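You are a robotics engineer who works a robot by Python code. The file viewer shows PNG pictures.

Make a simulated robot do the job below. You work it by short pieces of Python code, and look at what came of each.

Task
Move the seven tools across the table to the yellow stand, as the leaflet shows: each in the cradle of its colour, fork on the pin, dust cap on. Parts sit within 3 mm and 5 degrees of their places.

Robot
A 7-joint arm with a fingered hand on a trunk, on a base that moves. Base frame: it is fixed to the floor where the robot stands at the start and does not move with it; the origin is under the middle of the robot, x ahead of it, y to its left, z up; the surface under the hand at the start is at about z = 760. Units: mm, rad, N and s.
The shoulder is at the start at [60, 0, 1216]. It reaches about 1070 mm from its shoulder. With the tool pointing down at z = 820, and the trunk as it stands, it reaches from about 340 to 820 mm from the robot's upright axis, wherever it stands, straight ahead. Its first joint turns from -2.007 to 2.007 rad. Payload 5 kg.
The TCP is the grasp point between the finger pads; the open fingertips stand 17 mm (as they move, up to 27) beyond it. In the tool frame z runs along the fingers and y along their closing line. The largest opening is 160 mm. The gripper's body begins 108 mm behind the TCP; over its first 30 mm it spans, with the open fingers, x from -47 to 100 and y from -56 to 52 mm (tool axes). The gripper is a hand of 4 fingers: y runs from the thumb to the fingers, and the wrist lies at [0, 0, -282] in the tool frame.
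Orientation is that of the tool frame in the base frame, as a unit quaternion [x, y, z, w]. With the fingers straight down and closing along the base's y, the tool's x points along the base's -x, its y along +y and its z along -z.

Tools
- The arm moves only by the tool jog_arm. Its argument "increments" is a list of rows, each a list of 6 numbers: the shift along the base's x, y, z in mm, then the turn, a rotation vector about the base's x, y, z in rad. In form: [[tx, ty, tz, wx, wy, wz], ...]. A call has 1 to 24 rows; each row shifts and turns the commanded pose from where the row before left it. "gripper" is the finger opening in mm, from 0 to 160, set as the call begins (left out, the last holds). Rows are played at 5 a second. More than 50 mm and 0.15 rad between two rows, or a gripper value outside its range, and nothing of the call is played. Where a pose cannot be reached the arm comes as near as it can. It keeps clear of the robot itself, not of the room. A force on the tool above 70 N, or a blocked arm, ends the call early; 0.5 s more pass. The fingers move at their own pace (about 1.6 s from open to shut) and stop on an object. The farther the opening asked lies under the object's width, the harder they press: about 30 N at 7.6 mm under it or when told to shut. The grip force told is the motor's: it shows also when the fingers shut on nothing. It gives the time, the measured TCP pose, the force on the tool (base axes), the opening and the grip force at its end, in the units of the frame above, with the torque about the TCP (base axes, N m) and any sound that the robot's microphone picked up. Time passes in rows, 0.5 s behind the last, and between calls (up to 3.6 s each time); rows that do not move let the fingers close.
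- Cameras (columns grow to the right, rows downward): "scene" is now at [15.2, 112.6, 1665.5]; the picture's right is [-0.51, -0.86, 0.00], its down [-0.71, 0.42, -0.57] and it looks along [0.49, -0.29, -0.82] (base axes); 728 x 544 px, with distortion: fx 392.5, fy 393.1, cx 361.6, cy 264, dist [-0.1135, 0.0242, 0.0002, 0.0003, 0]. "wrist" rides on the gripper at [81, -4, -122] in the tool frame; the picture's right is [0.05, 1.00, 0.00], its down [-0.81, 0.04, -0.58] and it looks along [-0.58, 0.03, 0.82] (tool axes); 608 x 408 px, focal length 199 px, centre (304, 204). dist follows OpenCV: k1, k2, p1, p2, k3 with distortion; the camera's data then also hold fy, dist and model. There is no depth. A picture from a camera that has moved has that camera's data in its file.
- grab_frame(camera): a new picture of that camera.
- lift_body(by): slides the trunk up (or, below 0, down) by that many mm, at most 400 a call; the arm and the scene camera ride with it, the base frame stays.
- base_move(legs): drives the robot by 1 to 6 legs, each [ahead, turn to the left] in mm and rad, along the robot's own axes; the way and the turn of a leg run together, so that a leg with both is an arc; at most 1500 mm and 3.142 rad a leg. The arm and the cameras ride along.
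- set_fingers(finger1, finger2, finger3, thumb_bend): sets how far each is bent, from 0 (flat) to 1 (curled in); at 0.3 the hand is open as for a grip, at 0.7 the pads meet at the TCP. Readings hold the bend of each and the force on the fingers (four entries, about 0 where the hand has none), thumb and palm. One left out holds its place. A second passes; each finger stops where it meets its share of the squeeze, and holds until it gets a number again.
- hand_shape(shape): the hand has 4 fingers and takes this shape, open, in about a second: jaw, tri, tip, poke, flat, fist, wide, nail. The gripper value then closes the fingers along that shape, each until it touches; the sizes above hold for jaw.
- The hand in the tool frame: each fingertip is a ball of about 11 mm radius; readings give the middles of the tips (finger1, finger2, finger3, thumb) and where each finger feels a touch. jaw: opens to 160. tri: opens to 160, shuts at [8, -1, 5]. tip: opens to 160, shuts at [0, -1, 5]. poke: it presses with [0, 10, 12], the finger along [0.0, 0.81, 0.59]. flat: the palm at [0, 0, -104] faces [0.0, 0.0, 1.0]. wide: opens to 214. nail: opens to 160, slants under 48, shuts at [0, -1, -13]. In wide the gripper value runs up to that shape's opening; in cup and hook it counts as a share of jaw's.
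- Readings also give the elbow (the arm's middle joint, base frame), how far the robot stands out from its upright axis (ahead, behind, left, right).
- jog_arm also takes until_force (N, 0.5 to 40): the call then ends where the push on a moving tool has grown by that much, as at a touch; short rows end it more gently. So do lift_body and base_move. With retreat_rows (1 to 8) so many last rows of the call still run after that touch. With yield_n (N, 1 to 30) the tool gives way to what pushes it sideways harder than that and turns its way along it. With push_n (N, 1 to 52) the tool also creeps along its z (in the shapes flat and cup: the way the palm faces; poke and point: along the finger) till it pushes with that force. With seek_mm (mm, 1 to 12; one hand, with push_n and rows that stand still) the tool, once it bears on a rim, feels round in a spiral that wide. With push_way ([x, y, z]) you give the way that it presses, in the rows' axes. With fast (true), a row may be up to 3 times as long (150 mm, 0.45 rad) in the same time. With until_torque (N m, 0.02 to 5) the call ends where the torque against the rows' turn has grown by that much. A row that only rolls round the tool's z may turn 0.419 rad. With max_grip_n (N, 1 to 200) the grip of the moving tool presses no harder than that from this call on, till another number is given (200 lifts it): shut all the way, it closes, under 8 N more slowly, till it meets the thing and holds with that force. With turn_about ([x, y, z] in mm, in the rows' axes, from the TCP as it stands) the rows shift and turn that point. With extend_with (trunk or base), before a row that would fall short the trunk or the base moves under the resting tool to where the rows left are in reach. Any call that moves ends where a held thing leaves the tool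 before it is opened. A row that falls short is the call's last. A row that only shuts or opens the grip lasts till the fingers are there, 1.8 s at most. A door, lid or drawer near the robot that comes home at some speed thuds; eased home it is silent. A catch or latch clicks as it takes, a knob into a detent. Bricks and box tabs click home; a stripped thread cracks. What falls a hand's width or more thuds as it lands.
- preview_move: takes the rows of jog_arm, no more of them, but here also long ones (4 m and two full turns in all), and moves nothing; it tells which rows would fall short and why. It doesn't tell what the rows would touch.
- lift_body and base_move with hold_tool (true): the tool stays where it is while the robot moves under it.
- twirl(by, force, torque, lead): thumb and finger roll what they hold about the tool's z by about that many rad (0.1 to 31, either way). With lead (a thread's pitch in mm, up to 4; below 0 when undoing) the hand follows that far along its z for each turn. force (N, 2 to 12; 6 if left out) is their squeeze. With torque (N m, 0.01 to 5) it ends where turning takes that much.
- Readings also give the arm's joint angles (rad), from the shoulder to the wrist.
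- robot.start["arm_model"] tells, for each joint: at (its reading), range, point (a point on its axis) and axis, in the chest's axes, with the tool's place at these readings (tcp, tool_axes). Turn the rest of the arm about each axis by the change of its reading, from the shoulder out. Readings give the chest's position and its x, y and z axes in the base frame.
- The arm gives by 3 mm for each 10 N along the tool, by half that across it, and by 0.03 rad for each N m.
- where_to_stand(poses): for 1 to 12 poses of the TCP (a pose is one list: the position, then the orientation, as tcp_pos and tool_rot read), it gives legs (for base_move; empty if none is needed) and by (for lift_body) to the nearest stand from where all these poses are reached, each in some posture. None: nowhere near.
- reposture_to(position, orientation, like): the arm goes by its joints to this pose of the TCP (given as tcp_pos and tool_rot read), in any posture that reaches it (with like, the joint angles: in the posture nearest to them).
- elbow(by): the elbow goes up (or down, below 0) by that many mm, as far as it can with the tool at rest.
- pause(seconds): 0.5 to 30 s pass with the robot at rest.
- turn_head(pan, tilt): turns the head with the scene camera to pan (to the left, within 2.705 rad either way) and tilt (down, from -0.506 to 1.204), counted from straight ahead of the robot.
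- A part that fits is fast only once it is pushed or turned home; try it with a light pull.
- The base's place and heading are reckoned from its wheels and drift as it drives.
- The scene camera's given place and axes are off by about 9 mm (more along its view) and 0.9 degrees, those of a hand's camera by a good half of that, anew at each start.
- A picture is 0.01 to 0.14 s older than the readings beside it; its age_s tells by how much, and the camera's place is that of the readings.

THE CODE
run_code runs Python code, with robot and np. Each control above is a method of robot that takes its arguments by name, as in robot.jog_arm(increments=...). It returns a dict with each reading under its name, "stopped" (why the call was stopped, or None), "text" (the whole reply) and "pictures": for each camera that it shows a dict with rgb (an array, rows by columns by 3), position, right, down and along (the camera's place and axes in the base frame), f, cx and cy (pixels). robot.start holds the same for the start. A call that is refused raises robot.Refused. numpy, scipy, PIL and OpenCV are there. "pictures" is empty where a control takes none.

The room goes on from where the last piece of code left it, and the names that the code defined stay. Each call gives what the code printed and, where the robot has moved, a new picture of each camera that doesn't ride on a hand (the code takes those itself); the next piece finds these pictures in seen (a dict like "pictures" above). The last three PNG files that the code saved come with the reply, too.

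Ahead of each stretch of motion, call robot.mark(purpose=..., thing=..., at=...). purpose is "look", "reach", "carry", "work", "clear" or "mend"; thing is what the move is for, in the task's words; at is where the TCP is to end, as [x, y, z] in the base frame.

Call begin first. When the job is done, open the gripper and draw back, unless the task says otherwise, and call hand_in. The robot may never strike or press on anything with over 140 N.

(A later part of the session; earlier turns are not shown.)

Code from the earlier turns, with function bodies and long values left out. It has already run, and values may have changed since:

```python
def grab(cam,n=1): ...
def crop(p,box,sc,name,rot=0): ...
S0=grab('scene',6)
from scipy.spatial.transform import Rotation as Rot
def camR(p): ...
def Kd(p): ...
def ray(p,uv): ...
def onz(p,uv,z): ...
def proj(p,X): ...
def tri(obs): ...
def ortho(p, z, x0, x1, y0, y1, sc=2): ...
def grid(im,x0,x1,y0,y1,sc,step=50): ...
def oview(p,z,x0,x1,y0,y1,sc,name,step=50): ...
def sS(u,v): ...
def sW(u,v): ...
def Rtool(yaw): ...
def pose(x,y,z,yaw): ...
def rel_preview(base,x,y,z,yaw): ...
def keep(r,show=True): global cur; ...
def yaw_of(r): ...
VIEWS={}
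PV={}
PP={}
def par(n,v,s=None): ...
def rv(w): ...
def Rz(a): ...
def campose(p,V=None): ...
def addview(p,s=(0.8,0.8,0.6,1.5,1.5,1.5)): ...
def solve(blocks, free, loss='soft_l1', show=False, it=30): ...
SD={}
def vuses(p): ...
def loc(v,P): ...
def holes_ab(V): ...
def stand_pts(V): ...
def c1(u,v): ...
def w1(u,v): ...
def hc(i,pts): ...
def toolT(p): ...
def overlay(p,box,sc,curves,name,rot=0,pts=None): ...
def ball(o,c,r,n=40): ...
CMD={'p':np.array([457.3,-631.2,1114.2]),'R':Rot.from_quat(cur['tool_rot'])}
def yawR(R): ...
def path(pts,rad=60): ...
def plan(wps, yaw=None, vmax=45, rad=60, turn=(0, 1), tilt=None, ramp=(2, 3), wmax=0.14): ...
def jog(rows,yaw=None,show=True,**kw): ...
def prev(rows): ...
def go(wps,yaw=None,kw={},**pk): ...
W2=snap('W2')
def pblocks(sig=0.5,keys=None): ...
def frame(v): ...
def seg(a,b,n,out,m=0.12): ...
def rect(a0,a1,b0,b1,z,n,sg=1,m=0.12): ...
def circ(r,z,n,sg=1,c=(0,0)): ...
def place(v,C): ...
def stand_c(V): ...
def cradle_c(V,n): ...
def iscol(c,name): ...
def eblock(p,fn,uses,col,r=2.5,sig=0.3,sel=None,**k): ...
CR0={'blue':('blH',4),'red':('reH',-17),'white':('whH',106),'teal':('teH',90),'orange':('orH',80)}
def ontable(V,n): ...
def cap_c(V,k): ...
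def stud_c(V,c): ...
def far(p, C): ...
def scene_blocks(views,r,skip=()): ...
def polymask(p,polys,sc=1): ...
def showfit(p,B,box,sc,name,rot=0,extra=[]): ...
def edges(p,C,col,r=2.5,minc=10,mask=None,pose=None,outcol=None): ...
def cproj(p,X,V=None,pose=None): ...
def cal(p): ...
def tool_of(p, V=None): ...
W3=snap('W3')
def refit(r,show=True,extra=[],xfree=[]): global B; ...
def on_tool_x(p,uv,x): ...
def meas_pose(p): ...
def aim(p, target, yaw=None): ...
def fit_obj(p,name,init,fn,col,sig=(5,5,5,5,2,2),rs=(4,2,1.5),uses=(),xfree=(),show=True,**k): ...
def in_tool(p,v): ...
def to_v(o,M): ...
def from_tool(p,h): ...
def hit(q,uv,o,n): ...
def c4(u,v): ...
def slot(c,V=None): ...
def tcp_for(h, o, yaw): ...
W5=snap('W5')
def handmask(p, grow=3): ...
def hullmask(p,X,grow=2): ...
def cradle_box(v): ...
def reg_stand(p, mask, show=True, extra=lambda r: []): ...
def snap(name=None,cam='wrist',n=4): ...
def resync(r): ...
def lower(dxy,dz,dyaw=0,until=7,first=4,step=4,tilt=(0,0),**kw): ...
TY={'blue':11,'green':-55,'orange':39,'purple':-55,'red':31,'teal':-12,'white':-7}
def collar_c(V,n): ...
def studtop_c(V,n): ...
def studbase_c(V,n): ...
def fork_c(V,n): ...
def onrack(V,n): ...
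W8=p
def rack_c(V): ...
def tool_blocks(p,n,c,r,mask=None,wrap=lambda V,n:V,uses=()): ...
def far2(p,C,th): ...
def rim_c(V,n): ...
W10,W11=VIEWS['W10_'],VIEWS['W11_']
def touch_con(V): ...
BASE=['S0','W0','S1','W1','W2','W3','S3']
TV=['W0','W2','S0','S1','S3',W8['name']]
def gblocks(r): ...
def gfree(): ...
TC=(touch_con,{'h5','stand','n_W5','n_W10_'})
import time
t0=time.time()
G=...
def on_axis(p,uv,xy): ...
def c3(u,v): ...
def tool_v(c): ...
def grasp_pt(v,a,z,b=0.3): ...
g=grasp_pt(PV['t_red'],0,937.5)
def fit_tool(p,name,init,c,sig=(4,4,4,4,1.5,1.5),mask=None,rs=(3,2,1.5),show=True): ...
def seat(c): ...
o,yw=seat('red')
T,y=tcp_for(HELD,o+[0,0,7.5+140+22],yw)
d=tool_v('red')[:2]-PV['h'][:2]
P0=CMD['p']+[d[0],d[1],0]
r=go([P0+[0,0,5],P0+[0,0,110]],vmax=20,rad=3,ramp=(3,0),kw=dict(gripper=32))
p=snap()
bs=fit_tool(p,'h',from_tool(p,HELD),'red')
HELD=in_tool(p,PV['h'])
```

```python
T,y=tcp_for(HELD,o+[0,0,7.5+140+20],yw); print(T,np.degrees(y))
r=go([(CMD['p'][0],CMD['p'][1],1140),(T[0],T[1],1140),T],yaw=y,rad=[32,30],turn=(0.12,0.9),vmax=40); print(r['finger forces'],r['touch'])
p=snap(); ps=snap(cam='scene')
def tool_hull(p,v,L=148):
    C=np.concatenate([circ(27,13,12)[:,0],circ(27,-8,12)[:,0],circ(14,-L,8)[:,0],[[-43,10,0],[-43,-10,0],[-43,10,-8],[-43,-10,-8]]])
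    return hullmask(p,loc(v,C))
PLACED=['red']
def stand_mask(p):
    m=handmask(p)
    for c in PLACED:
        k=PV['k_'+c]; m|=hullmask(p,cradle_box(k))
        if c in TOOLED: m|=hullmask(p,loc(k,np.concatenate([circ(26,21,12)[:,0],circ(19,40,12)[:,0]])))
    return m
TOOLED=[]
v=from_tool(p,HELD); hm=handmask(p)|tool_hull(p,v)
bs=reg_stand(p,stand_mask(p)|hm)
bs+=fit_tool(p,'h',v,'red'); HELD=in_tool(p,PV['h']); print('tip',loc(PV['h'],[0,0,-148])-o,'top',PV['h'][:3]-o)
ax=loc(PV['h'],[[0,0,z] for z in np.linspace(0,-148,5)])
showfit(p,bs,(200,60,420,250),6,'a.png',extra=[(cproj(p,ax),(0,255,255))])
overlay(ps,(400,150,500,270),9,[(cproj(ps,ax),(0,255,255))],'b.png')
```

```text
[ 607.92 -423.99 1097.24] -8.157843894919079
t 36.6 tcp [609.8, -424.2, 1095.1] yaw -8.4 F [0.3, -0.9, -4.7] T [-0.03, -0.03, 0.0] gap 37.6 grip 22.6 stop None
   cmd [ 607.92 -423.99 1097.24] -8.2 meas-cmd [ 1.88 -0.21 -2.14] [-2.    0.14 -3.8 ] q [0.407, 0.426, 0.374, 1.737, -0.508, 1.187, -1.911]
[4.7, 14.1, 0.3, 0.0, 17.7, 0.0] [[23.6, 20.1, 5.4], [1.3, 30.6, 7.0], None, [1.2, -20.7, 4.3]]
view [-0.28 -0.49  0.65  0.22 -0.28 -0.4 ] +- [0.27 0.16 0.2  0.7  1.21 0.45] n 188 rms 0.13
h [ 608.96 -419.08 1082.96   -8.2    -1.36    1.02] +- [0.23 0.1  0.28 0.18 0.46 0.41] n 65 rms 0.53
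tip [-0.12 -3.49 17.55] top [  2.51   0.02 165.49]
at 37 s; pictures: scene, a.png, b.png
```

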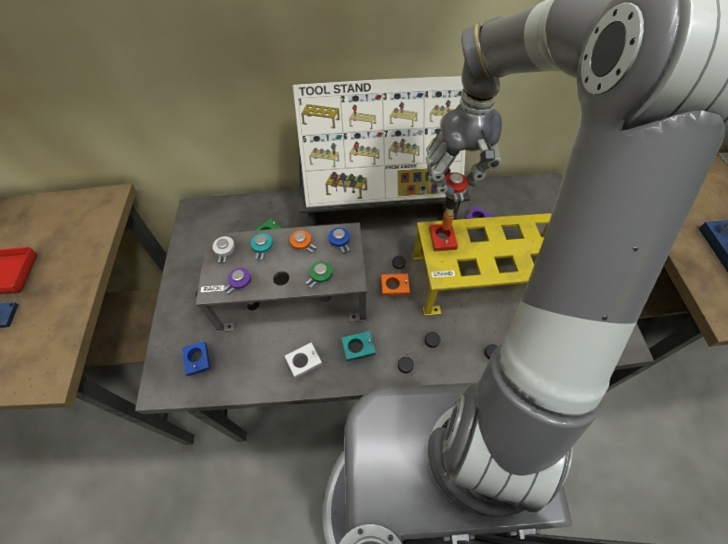

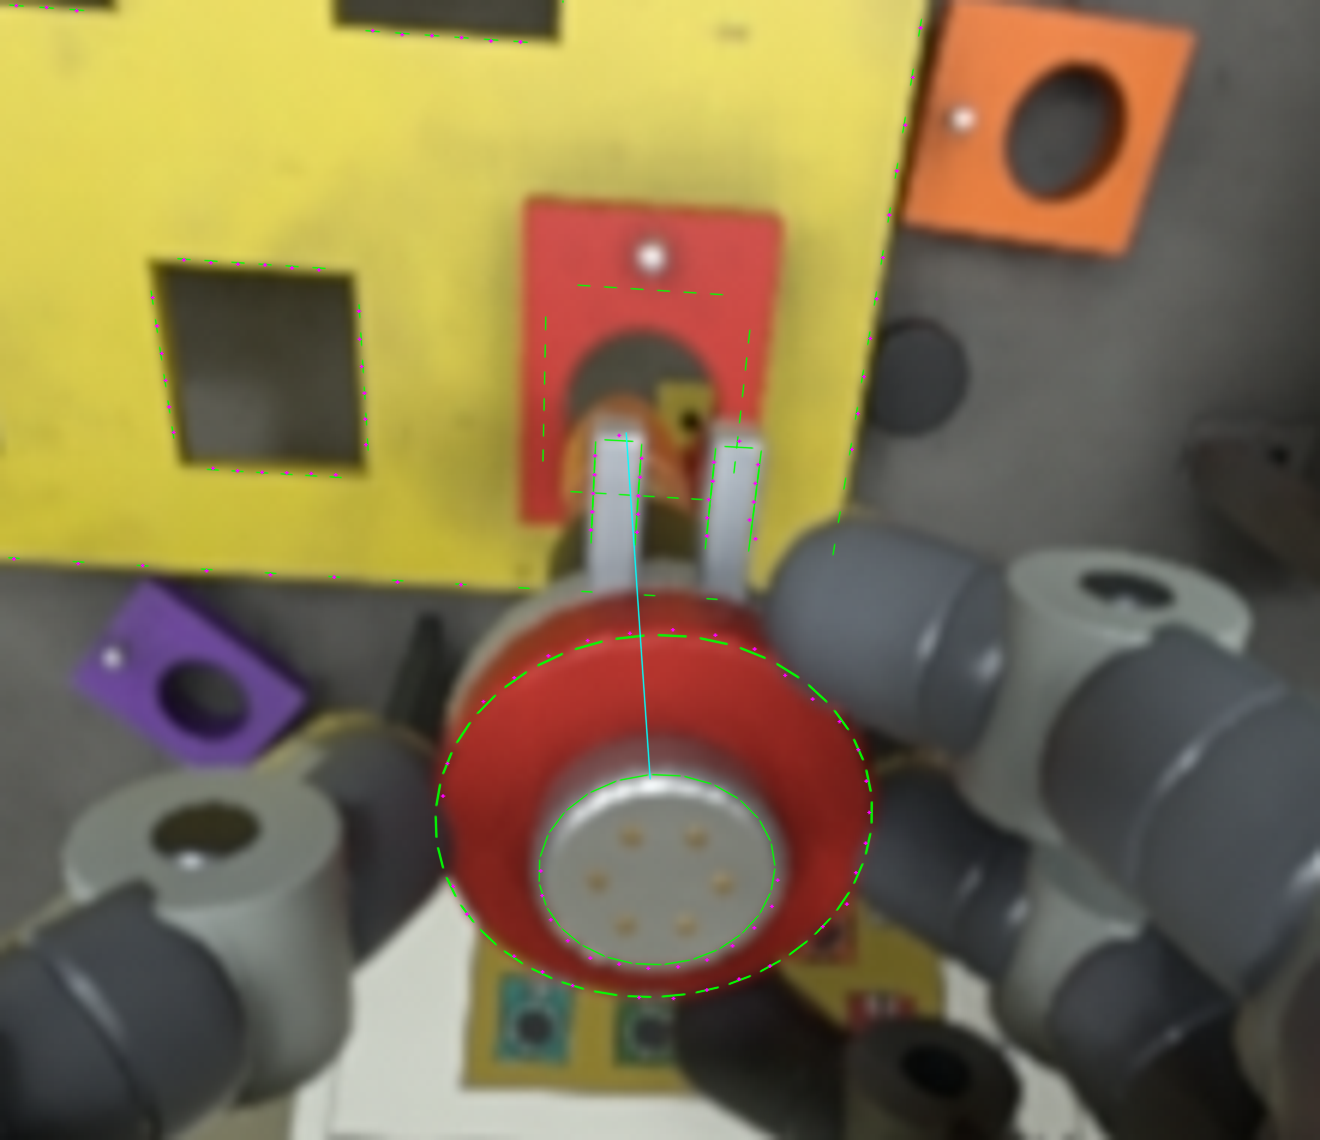

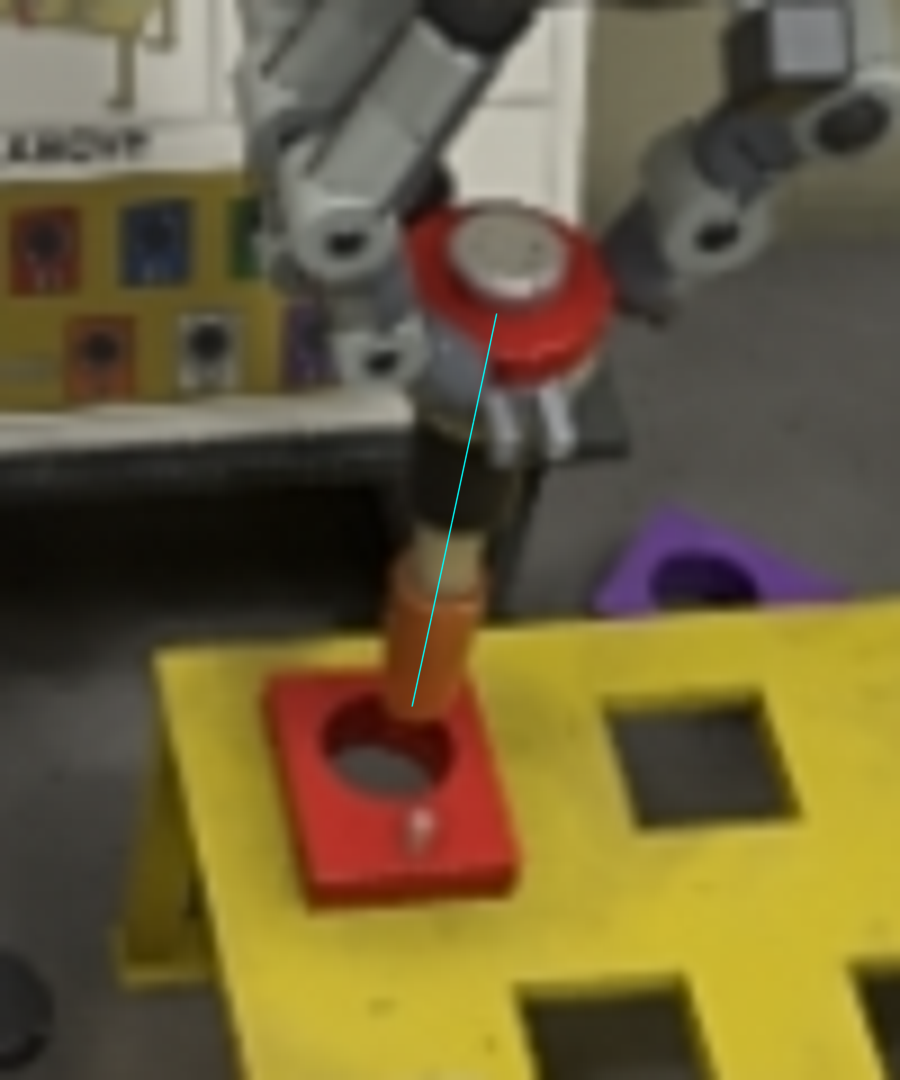

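```python
def correction(p,v,target,yaw,gain_tilt=1.0):
    # shift and turn of the TCP that take the held thing from v to (target, yaw, upright)
    t,R=tool_of(p); o_,M=frame(v); Mt=frame([0,0,0,yaw,v[4]*(1-gain_tilt),v[5]*(1-gain_tilt)])[1]; D=Mt@M.T
    return np.array(target)+D@(t-o_)-t, Rot.from_matrix(D).as_rotvec()
def descend(dp,dw,step,nfix=1,until=6,first=None,**kw):
    # the sideways correction goes into the first rows, the last row is short
    dz=-dp[2]; first=step*.6 if first is None else first
    rows=[[dp[0]/nfix,dp[1]/nfix,-first,*(dw/nfix)] for i in range(nfix)]; rest=dz-first*nfix; n=max(1,int(np.ceil(rest/step+.5)))
    w=np.ones(n); w[-1]=.5
    rows+=[[0,0,-rest*k/w.sum(),0,0,0] for k in w]
    r=jog(rows,**({'until_force':until} if until else {}),**kw)
    if r['stopped']: resync(r)
    return r
dp,dw=correction(p,PV['h'],o+[0,0,7.5+24],yw,0.8); print(dp,np.degrees(dw))
r=descend(dp,dw,10,2,until=6,first=5); print(r['finger forces'],r['touch'])
p=snap(); ps=snap(cam='scene')
v=from_tool(p,HELD); hm=handmask(p)|tool_hull(p,v)
bs=reg_stand(p,stand_mask(p)|hm)
bs+=fit_tool(p,'h',v,'red'); HELD=in_tool(p,PV['h']); print('tip',loc(PV['h'],[0,0,-148])-o,'top',PV['h'][:3]-o)
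bs.append(fit_obj(p,'k2',PV['k_red'],cradle_c,'red',sig=(2,2,.2,2,.1,.1),mask=handmask(p,1)|tool_hull(p,v,30),rs=(2,1.5)))
showfit(p,bs,(200,90,420,250),6,'a.png')
crop(ps,(400,170,500,270),9,'b.png')
```

```text
[  -2.67   -0.27 -134.07] [ 1.09 -0.81  0.31]
t 42.4 tcp [605.9, -422.9, 961.2] yaw -7.8 F [-0.2, -0.2, -3.5] T [-0.02, -0.04, 0.02] gap 37.3 grip 21.0 stop None
   cmd [ 605.25 -424.26  963.17] -7.9 meas-cmd [ 0.65  1.36 -1.97] [-1.99  0.9   0.97] q [0.387, 0.618, 0.332, 1.838, -0.478, 0.84, -1.768]
[3.9, 13.9, 0.0, 0.0, 16.2, 0.1] [[22.7, 18.5, 4.1], [1.1, 30.1, 7.3], None, [2.0, -21.3, 4.0]]
view [ 0.88 -0.78  0.87  0.27 -1.65 -1.79] +- [0.11 0.07 0.13 0.61 1.17 0.44] n 108 rms 0.09
h [ 604.9  -419.88  948.73   -7.92    1.71    0.15] +- [0.21 0.09 0.25 0.16 0.4  0.38] n 69 rms 0.42
tip [  -1.94    3.64 -116.67] top [-1.55 -0.78 31.26]
k2 [ 606.5  -418.86  917.51   -7.65   -0.05    0.11] +- [0.09 0.19 0.19 0.29 0.1  0.1 ] n 13 rms 0.13
at 42 s; pictures: scene, a.png, b.png
```

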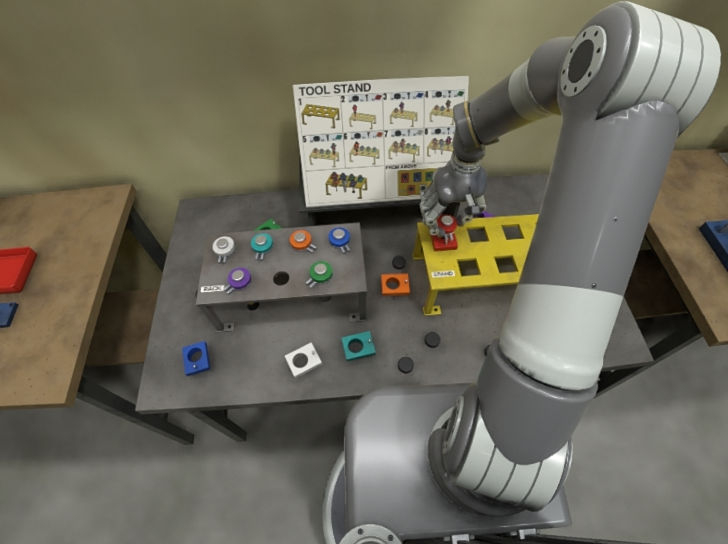

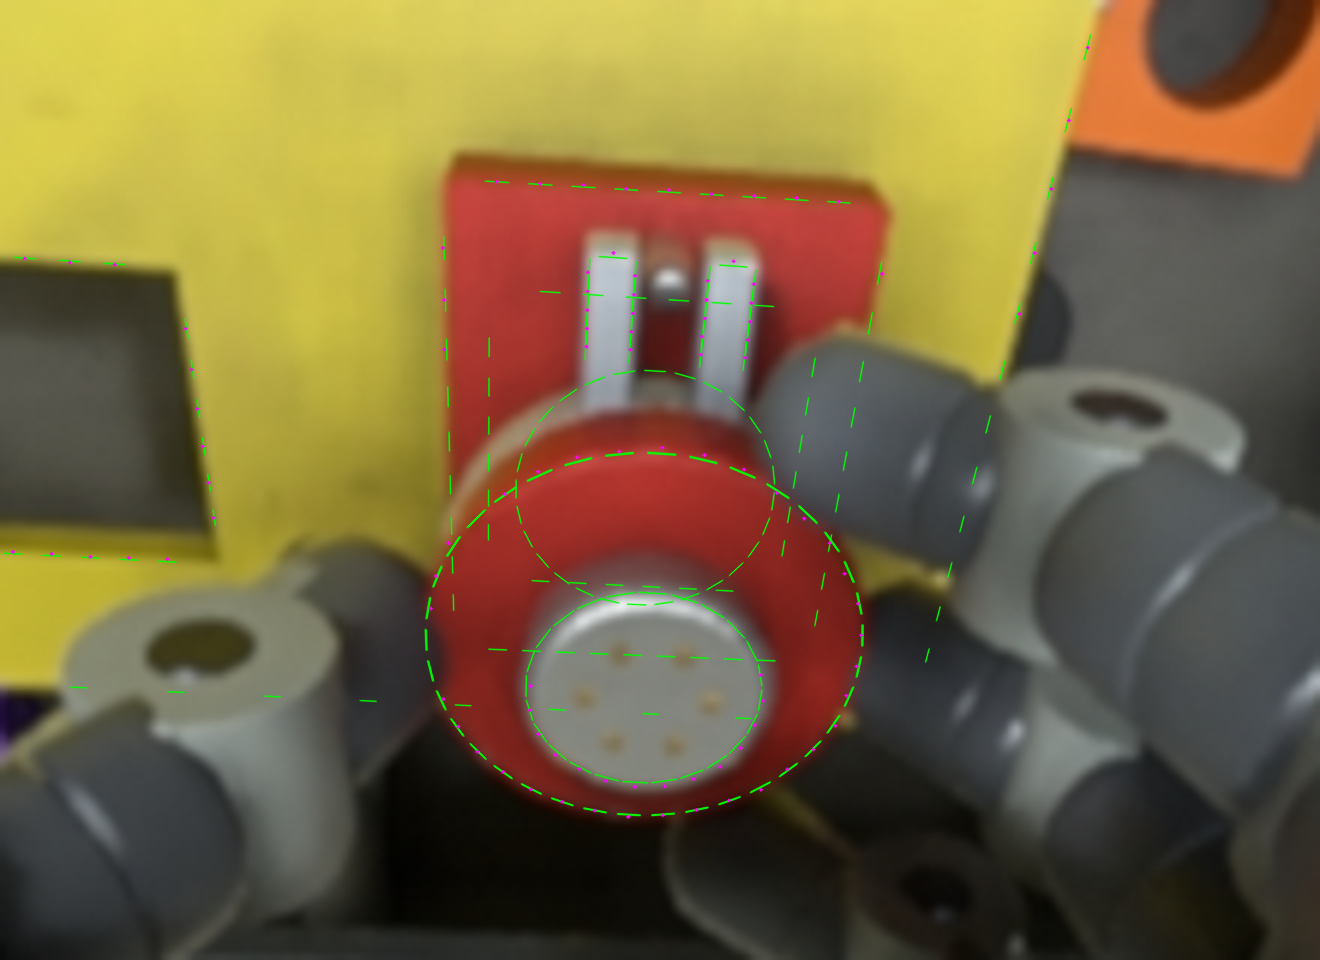

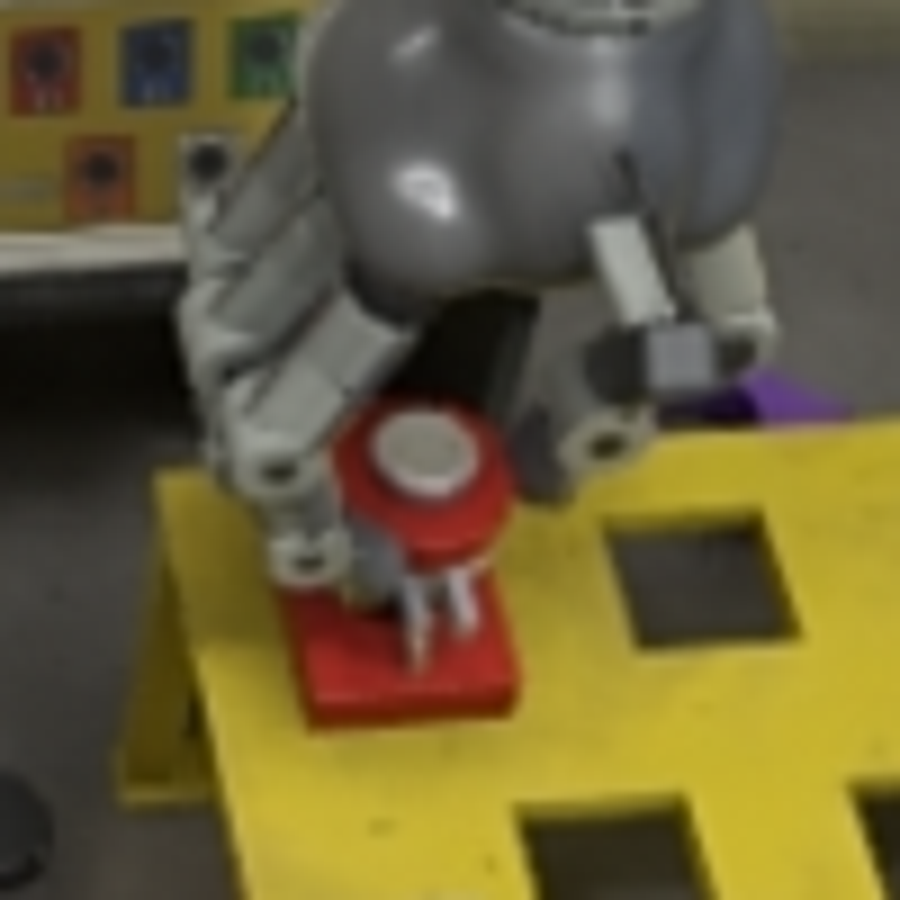

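```python
tgt=(o+PV['k2'][:3])/2
dp,dw=correction(p,PV['h'],tgt+[0,0,7.0],-7.8,0.4); print(dp,np.degrees(dw))
r=descend(dp,dw,4,2,until=7,first=3); print(r['text'])
p=snap()
v=from_tool(p,HELD); hm=handmask(p)|tool_hull(p,v)
bs=reg_stand(p,stand_mask(p)|hm)
bs+=fit_tool(p,'h',v,'red'); print('top',PV['h'][:3]-o)
showfit(p,bs,(200,90,420,250),6,'a.png')
```

```text
[  1.57   1.06 -24.19] [-0.68 -0.06  0.12]
t 44.3 tcp [607.1, -422.8, 938.4] yaw -7.9 F [0.1, -0.4, -3.7] T [-0.07, -0.02, 0.02] gap 37.3 grip 20.3 stop None
   cmd [ 606.82 -423.2   938.98] -7.7 meas-cmd [ 0.28  0.4  -0.58] [ 2.26  6.56 -3.19] q [0.363, 0.66, 0.311, 1.838, -0.49, 0.791, -1.726]
t: 44.3
tcp_pos: [607.1, -422.8, 938.4]
tool_rot: [0.069, 0.998, 0.005, 0.004]
force: [0.1, -0.4, -3.7]
ft_torque: [-0.07, -0.02, 0.02]
finger_gap: 37.3
grip_force: 20.3
shape: jaw
bend: [0.64, 0.57, 0.66, 0.61]
finger forces: [3.9, 14.0, 0.0, 0.0, 16.3, 0.0]
fingertips: [[29.8, 23.9, 4.7], [-0.6, 36.7, 7.5], [-29.9, 20.0, 2.8], [-0.4, -31.3, 4.2]]
touch: [[23.0, 19.2, 5.3], [1.0, 29.8, 7.3], -, [2.0, -21.9, 3.7]]
joint angles: [0.363, 0.66, 0.311, 1.838, -0.49, 0.791, -1.726]
elbow: [324.2, -391.2, 1498.8]
joints allow a turn about the tool's z of: [6.283, -1.571]
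trunk travel left (down, up): [-825.0, 165.0]
robot x, y, heading: [34.0, -246.9, -0.2]
stands out: [651.0, 302.0, 345.0, 345.0]
chest position: [34.6, -249.9, 1215.5]
chest axes: [[0.9809, -0.1943, -0.0005], [0.1943, 0.9809, 0.0001], [0.0005, -0.0001, 1.0]]
head pan, tilt: [-0.028, 1.0]
view [ 0.64  0.84  0.34  0.85 -0.33 -0.58] +- [0.09 0.06 0.12 0.67 1.04 0.49] n 88 rms 0.08
h [ 606.11 -418.44  925.57   -7.77    1.6     0.15] +- [0.21 0.1  0.25 0.17 0.45 0.39] n 65 rms 0.45
top [-0.34  0.66  8.1 ]
at 44 s; pictures: scene, a.png
```

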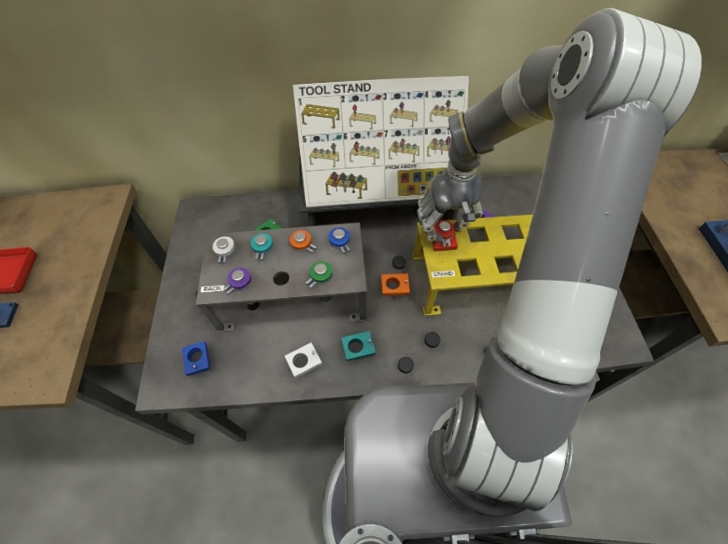

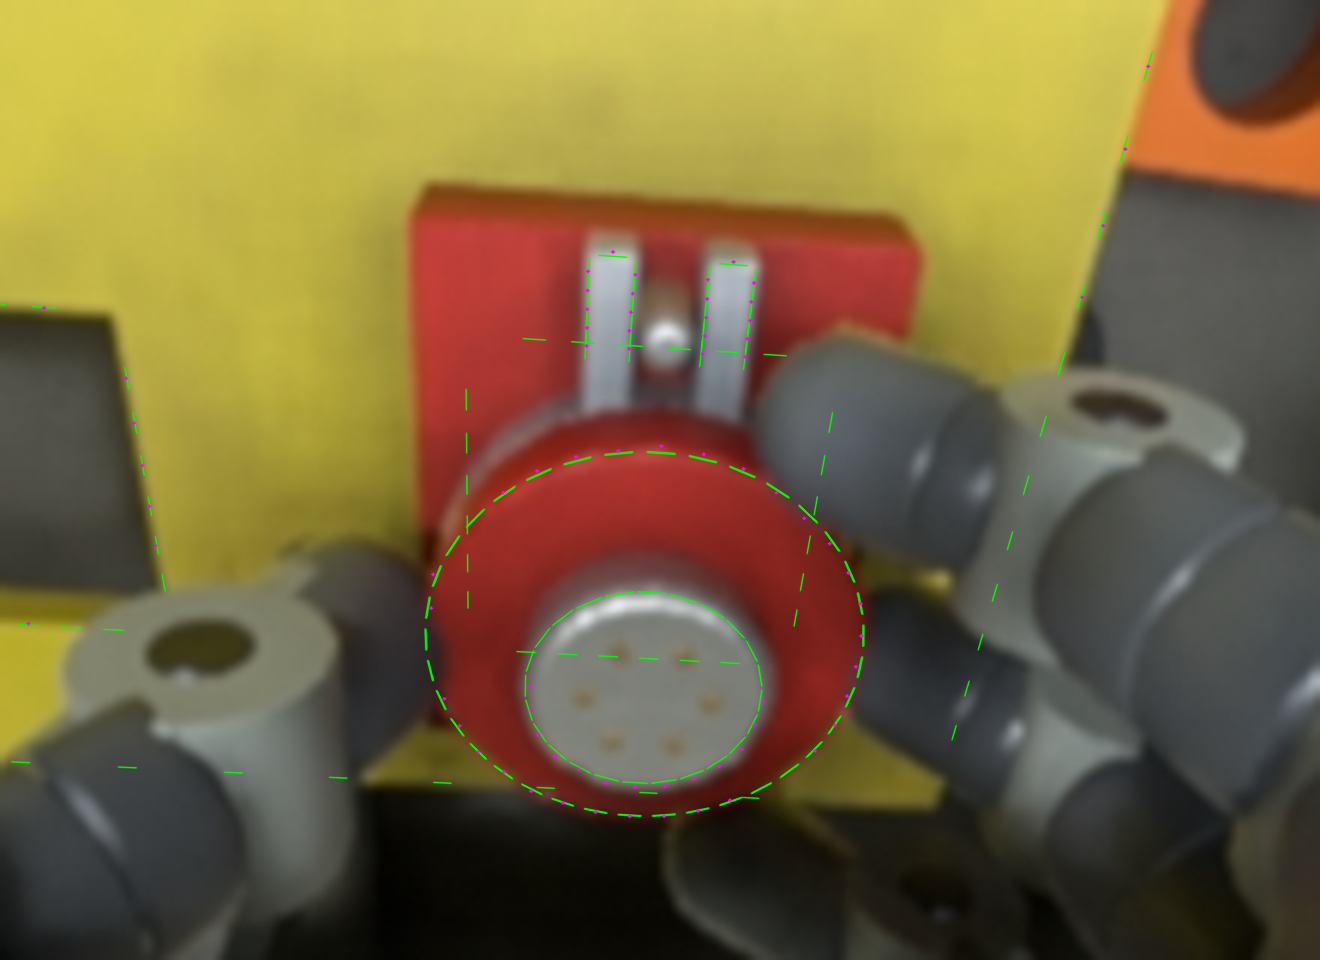

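```python
r=jog([[0,0,-1.3,0,0,0]]); 
robot.mark(purpose='clear',thing='red tool',at=list(CMD['p']+[0,0,40]))
r=jog([[0]*6,[0]*6],gripper=66); print(r['fingertips'])
p=snap()
v=PV['h'].copy(); hm=handmask(p)|tool_hull(p,v)
bs=reg_stand(p,stand_mask(p)|hm)
bs+=fit_tool(p,'u_red',[*(o+[0,0,7.5]),yw,0,0],'red',sig=(4,4,1,4,.3,.3)); print('top',PV['u_red'][:3]-o, 'vs slot',PV['u_red'][:3]-slot('red'))
bs.append(fit_obj(p,'k2',PV['k_red'],cradle_c,'red',sig=(2,2,.2,2,.1,.1),mask=handmask(p,1)|tool_hull(p,v,30),rs=(2,1.5)))
showfit(p,bs,(200,90,420,250),6,'a.png')
Wred=p
```

```text
t 44.8 tcp [606.6, -422.7, 935.6] yaw -7.9 F [1.8, -0.2, -1.9] T [-0.06, 0.02, -0.01] gap 37.3 grip 20.8 stop None
   cmd [ 606.82 -423.2   937.68] -7.7 meas-cmd [-0.22  0.5  -2.08] [-2.    2.85 -3.24] q [0.363, 0.66, 0.311, 1.841, -0.49, 0.785, -1.723]
t 46.3 tcp [606.1, -422.5, 935.4] yaw -7.9 F [0.2, -0.2, -0.7] T [-0.02, 0.01, -0.03] gap 66.2 grip 0.0 stop None
   cmd [ 606.82 -423.2   937.68] -7.7 meas-cmd [-0.72  0.7  -2.28] [ 0.13  4.7  -3.21] q [0.363, 0.661, 0.311, 1.84, -0.49, 0.787, -1.724]
[[29.3, 42.8, 5.9], [0.1, 44.9, 5.6], [-30.2, 42.2, 6.2], [0.3, -46.4, 4.2]]
view [ 0.98 -0.21  0.36 -1.04 -0.33 -2.26] +- [0.08 0.06 0.13 0.68 1.08 0.49] n 83 rms 0.09
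u_red [ 605.83 -418.66  925.1    -8.36    0.23    0.1 ] +- [0.16 0.07 0.2  0.13 0.24 0.24] n 69 rms 0.38
top [-0.62  0.45  7.63] vs slot [-1.53 -0.07 23.88]
k2 [ 606.33 -418.78  917.52   -7.74   -0.05    0.11] +- [0.11 0.13 0.18 0.25 0.1  0.1 ] n 12 rms 0.12
at 46 s; pictures: scene, a.png
```

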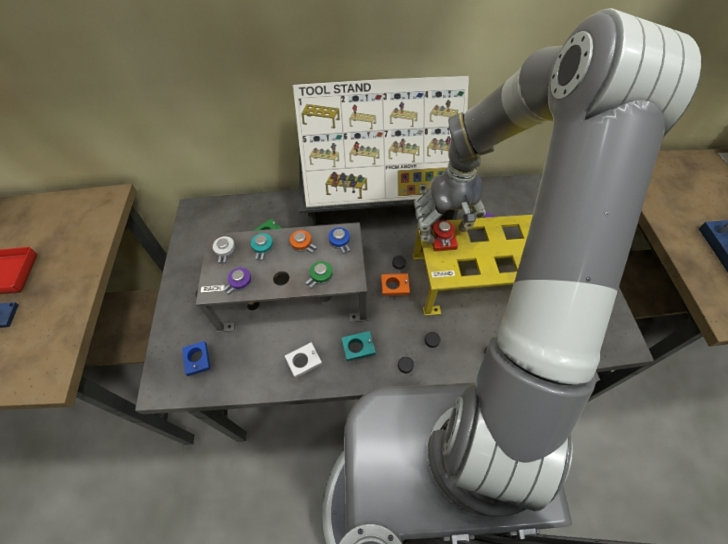

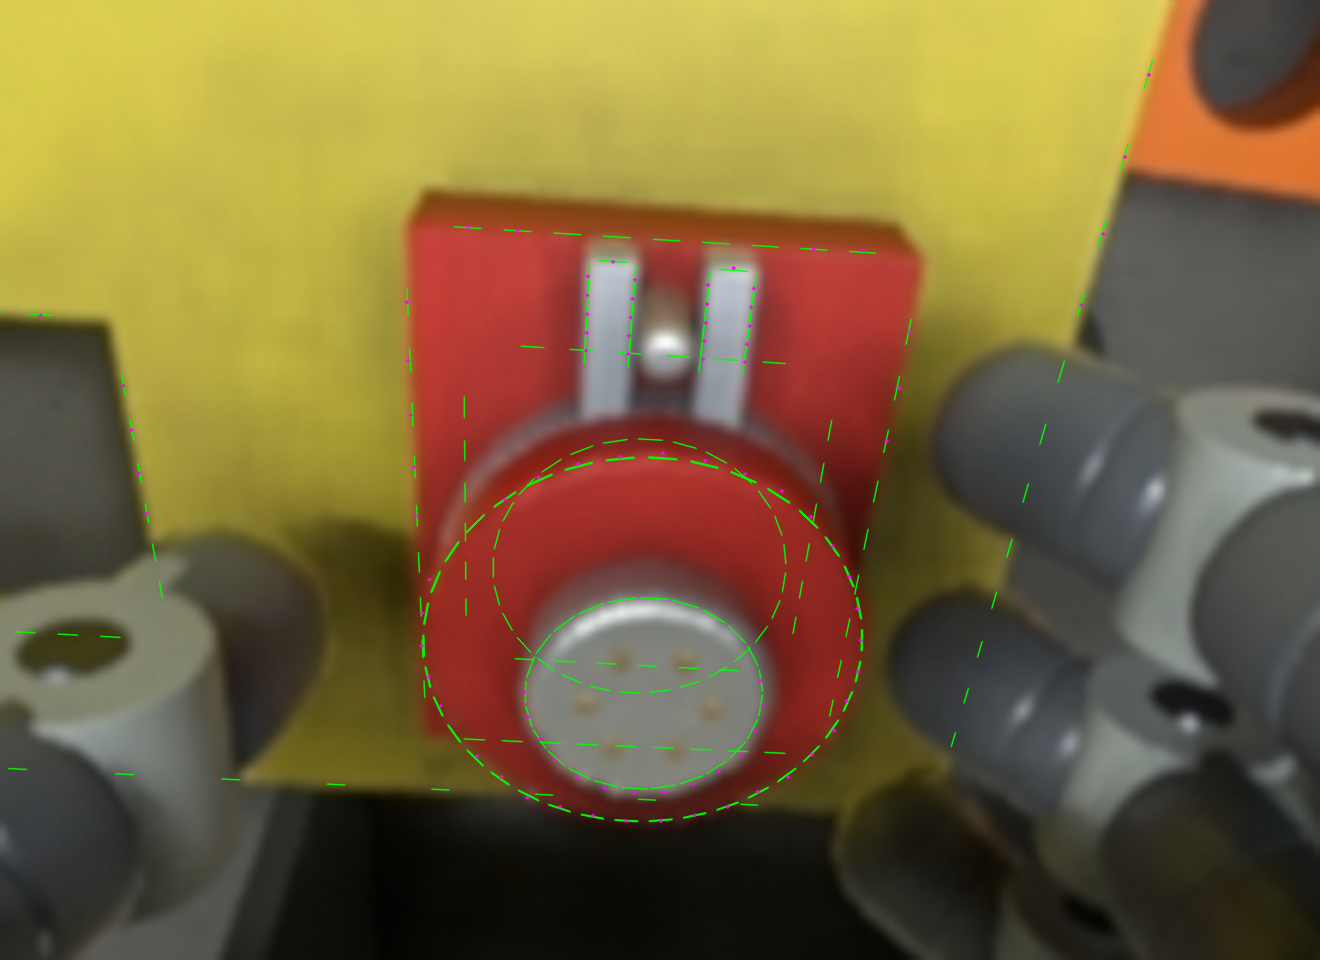

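```python
TOOLED=['red']; PV['k_red']=(PV['k_red']+PV['k2'])/2
par('capd',[17.5,12],[3,4])
par('p_capG',onz(cal(S0),sS(185,802),773))
CAPS='ABCDEFG'
ZT=761.2
for k in CAPS: par('cap'+k,[*(PV['p_cap'+k][:2]+[1,2]),ZT,0,0,0],[5,5,1e-6,1e-6,1e-6,1e-6])
def captop_c(V,n): d=V['capd']; return place(V[n],circ(d[0],d[1],32))
def capbot_c(V,n): d=V['capd']; return place(V[n],circ(d[0],0,32))
def cap_blocks(p,n,r,mask=None,rim=True,bottom=True):
    out=[]; U=[n,'capd']
    f=lambda V:captop_c(V,n); out.append(eblock(p,f,U,'dark',r,mask=mask,minc=4,sel=far2(p,f(PV),-0.03)))
    if rim: out.append(eblock(p,f,U,'dark',min(r,1.5),mask=mask,minc=4,sel=~far2(p,f(PV),-0.2),sig=.5))
    f=lambda V:capbot_c(V,n)
    if bottom: out.append(eblock(p,f,U,'dark',min(r,2),mask=mask,minc=4,sel=~far2(p,f(PV),-0.2),sig=.6))
    return [b for b in out if len(b[0].uv)>1]
CV={'A':['S0','W0','S1','W2'],'B':['W0','S1','W1','W2'],'C':['W0','S1','W2'],'D':['S1','W1','W2'],'E':['S0','W1','W2','S3'],'F':['S0','W1','S3'],'G':['S0']}
for r in (2.5,1.5,1.2):
    CB=sum([cap_blocks(VIEWS[v],'cap'+k,r) for k in CAPS for v in CV[k]],[])
    solve(CB,['capd']+['cap'+k for k in CAPS],it=6)
for n in ['capd']+['cap'+k for k in CAPS]: print(n,PV[n][:2],SD[n][:2])
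showfit(W2,CB,(10,20,270,110),5.5,'a.png'); crop(W2,(10,20,270,110),5.5,'b.png')
```

```text
capd [18.73 14.55] [0.04 0.12]
capA [ 640.57 -325.22] [0.15 0.14]
capB [ 397.49 -342.22] [0.08 0.09]
capC [ 350.88 -258.86] [0.09 0.1 ]
capD [ 329.81 -477.07] [0.1  0.11]
capE [ 327.15 -620.77] [0.09 0.11]
capF [ 333.53 -725.98] [0.12 0.14]
capG [665.32 222.87] [0.29 0.26]
at 46 s; pictures: a.png, b.png
```

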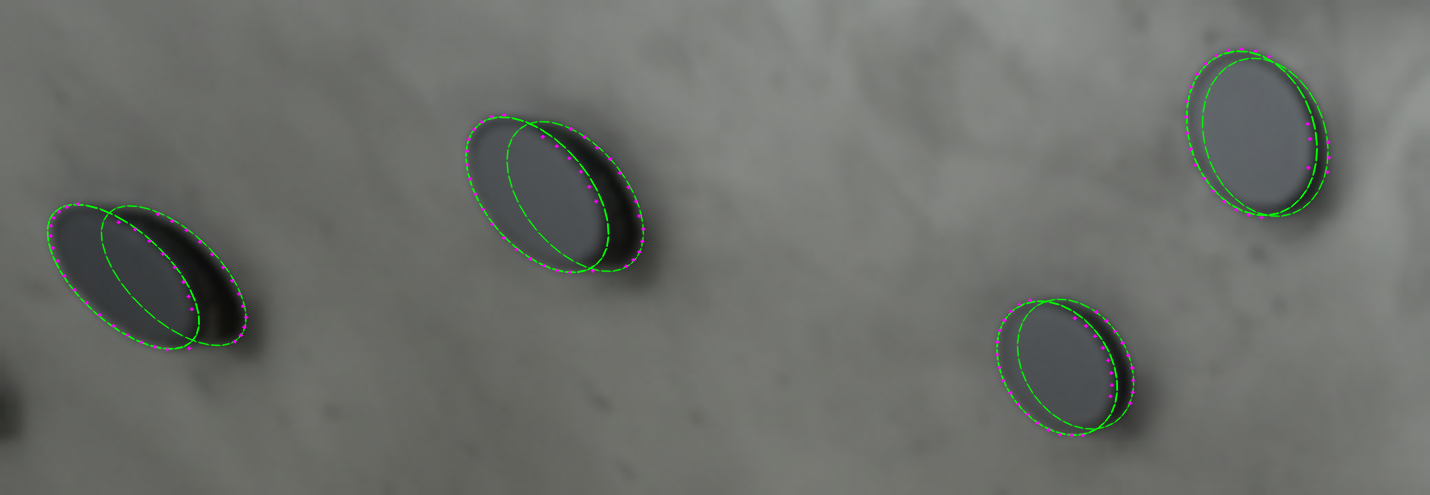

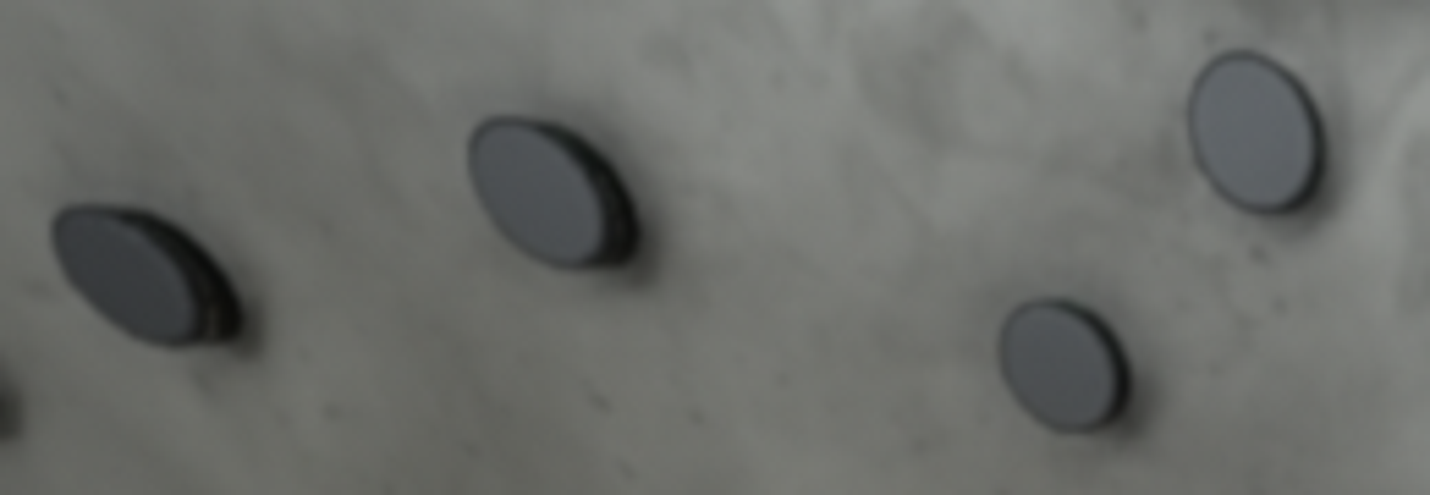

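```python
YS=PV['stand'][3]
def cap_v(k): return PV['cap'+k].copy()
g=grasp_pt([*cap_v('B')[:3],YS],0,825,b=-2)
robot.mark(purpose='reach',thing='dust cap for the red tool',at=[g[0],g[1],780])
r=go([CMD['p']+[0,0,65],(g[0],g[1],1000),g],yaw=np.radians(YS),rad=[35,90],turn=(0.1,0.8))
p=snap(); ps=snap(cam='scene')
def fit_cap(p,name,init,sig=(4,4,1e-6,1e-6,1e-6,1e-6),mask=None,rs=(4,2,1.5),xfree=(),**k):
    par(name,init,sig)
    for r in rs:
        bs=cap_blocks(p,name,r,mask,**k); solve(bs,[name,*xfree],it=6)
    res=np.concatenate([f(PV)*f.sig for f,u in bs])
    print(name,PV[name],'+-',SD[name],'n',len(res),'rms %.2f'%np.sqrt(np.mean(res**2)))
    return bs
print(cap_v('B'))
bs=fit_cap(p,'h',cap_v('B'),mask=handmask(p,0))
showfit(p,bs,(220,100,400,230),7,'a.png'); crop(p,(0,0,608,408),2,'b.png')
```

```text
t 49.1 tcp [396.6, -342.5, 824.6] yaw -8.4 F [0.0, 0.7, -0.2] T [-0.01, 0.01, -0.01] gap 66.1 grip 0.1 stop None
   cmd [ 397.2 -344.2  825. ] -8.1 meas-cmd [-0.6  1.7 -0.4] [ 0.28  3.99 -4.04] q [0.084, 0.66, 0.017, 2.464, -0.497, 0.028, -1.208]
[ 397.49 -342.22  761.2     0.      0.      0.  ]
h [ 396.61 -341.73  761.2     0.      0.      0.  ] +- [0.11 0.09 0.   0.   0.   0.  ] n 33 rms 0.69
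at 49 s; pictures: scene, a.png, b.png
```

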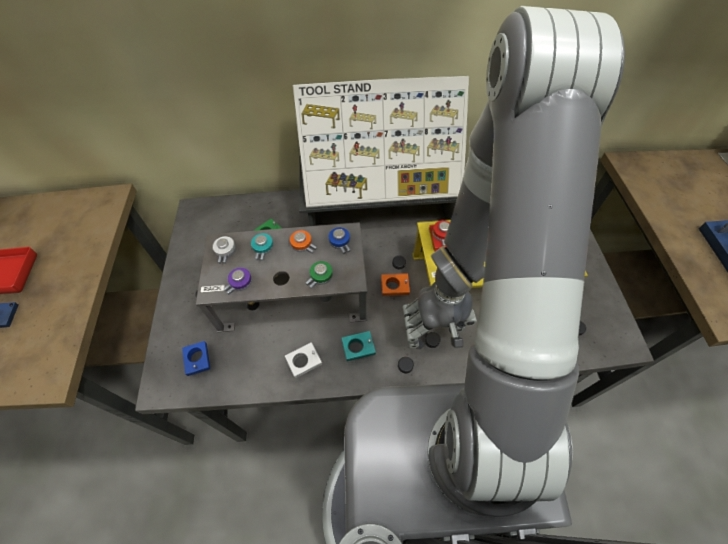

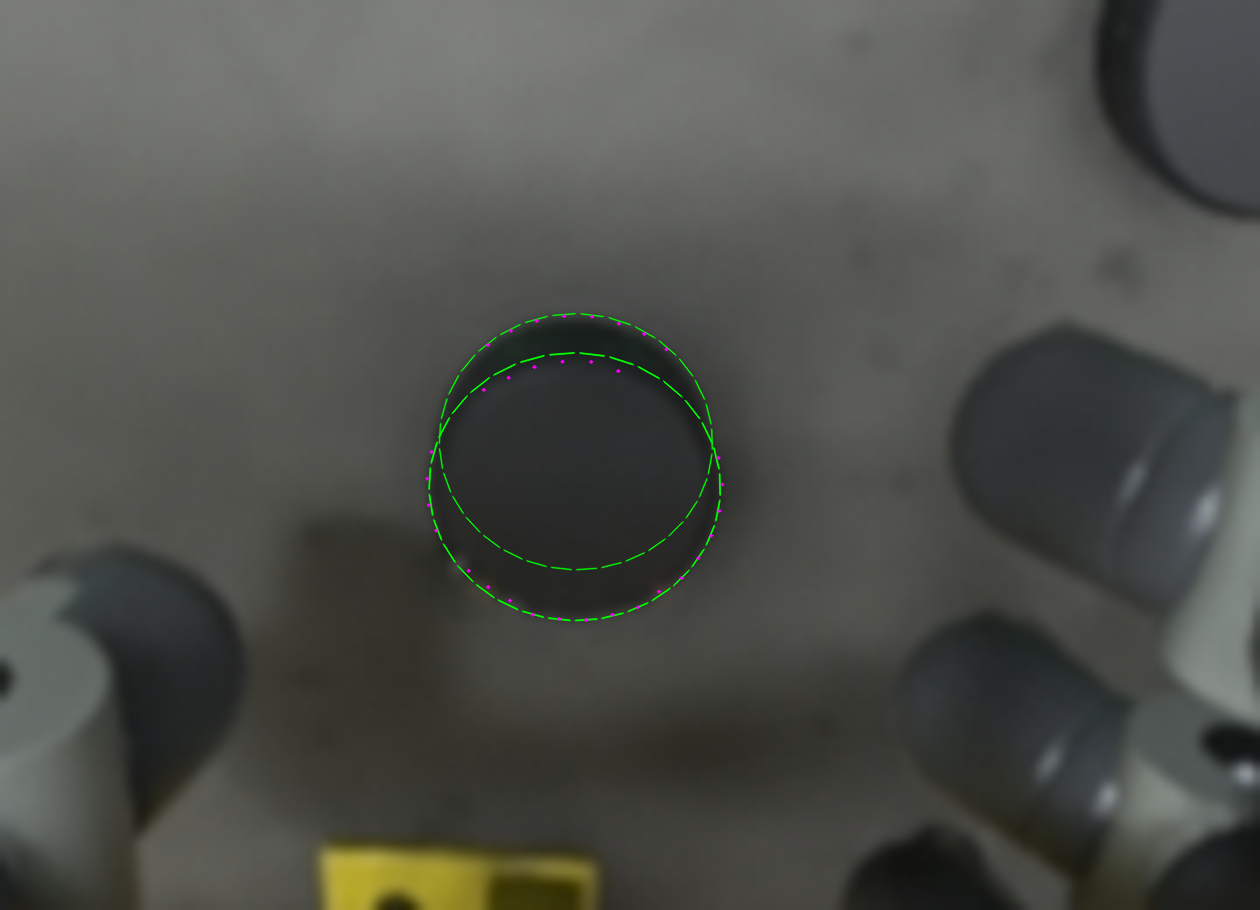

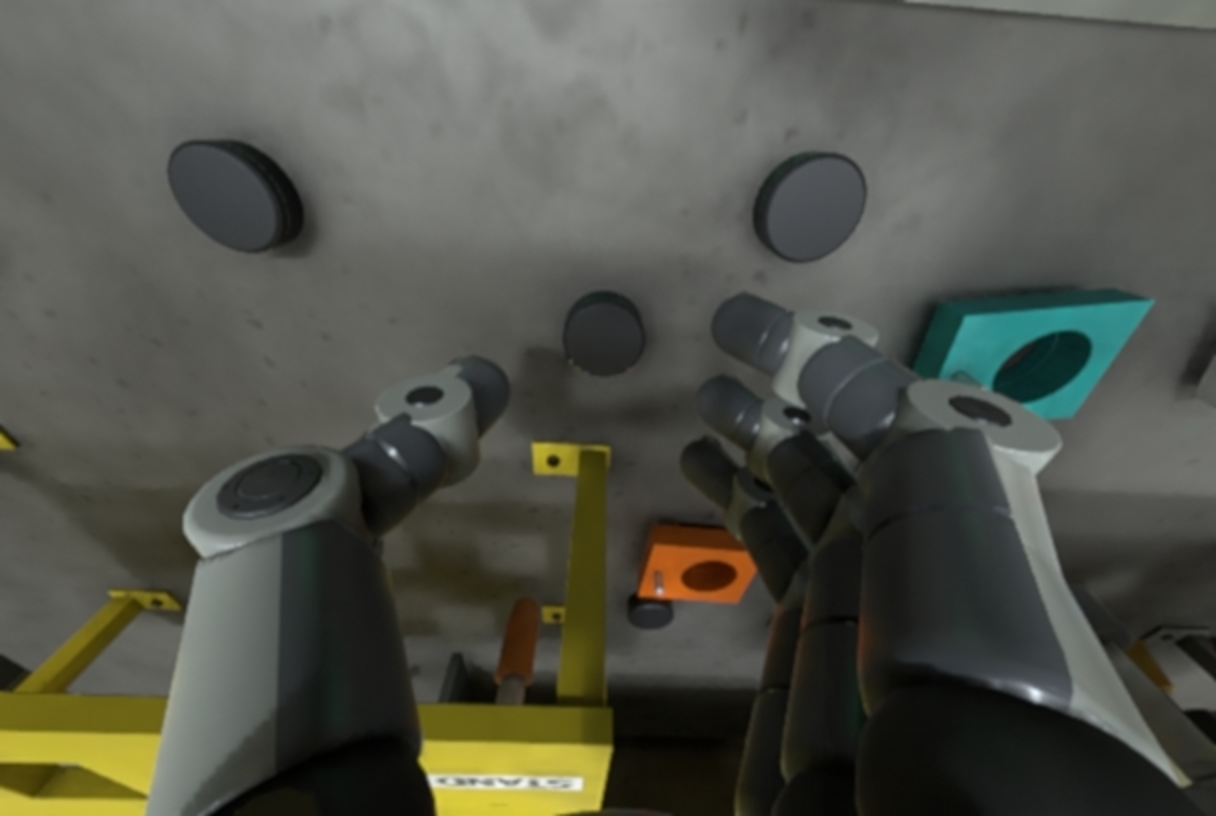

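```python
Wc1=p; PV['capB'][:2]=PV['h'][:2]
g=grasp_pt([*PV['h'][:3],YS],0,780,b=-2)
r=go([aim(p,g)],yaw=np.radians(YS),vmax=15,kw=dict(gripper=54))
p0=snap()
r=jog([[0]*6],gripper=24); print(r['text'])
p=snap()
crop(p0,(220,110,400,250),7,'a.png'); crop(p,(220,110,400,250),7,'b.png')
```

```text
t 50.3 tcp [398.2, -346.7, 780.1] yaw -8.4 F [0.3, 0.1, 0.2] T [-0.03, -0.01, 0.0] gap 53.9 grip 0.0 stop None
   cmd [ 396.71 -346.71  780.52] -8.1 meas-cmd [ 1.49  0.01 -0.42] [-1.85  2.14 -4.04] q [0.021, 0.803, -0.052, 2.412, -0.464, -0.091, -1.171]
t 51.6 tcp [399.8, -346.3, 781.9] yaw -8.4 F [0.4, -1.6, 4.9] T [0.06, 0.0, 0.04] gap 28.4 grip 24.0 stop None
   cmd [ 396.71 -346.71  780.52] -8.1 meas-cmd [3.09 0.41 1.38] [-1.85  2.14 -4.04] q [0.026, 0.798, -0.051, 2.414, -0.466, -0.087, -1.173]
t: 51.6
tcp_pos: [399.8, -346.3, 781.9]
tool_rot: [0.073, 0.997, -0.001, -0.001]
force: [0.4, -1.6, 4.9]
mean force: [0.15, -0.75, 1.58]
ft_torque: [0.06, 0.0, 0.04]
finger_gap: 28.4
grip_force: 24.0
shape: jaw
bend: [0.7, 0.59, 0.7, 0.64]
finger forces: [0.1, 15.7, 0.0, 0.0, 17.4, 0.0]
fingertips: [[30.2, 12.5, 2.5], [0.1, 31.5, 6.6], [-30.1, 11.3, 1.8], [0.1, -21.2, 1.5]]
touch: [-, [1.0, 25.4, 8.0], -, [1.9, -12.2, 4.8]]
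joint angles: [0.026, 0.798, -0.051, 2.414, -0.466, -0.087, -1.173]
elbow: [390.6, -334.9, 1459.3]
joints allow a turn about the tool's z of: [6.109, -3.665]
trunk travel left (down, up): [-825.0, 165.0]
robot x, y, heading: [34.0, -246.9, -0.2]
stands out: [450.0, 302.0, 345.0, 345.0]
chest position: [34.0, -249.8, 1215.6]
chest axes: [[0.9809, -0.1944, 0.0], [0.1944, 0.9809, 0.0], [0.0, 0.0, 1.0]]
head pan, tilt: [-0.028, 1.0]
at 52 s; pictures: scene, a.png, b.png
```

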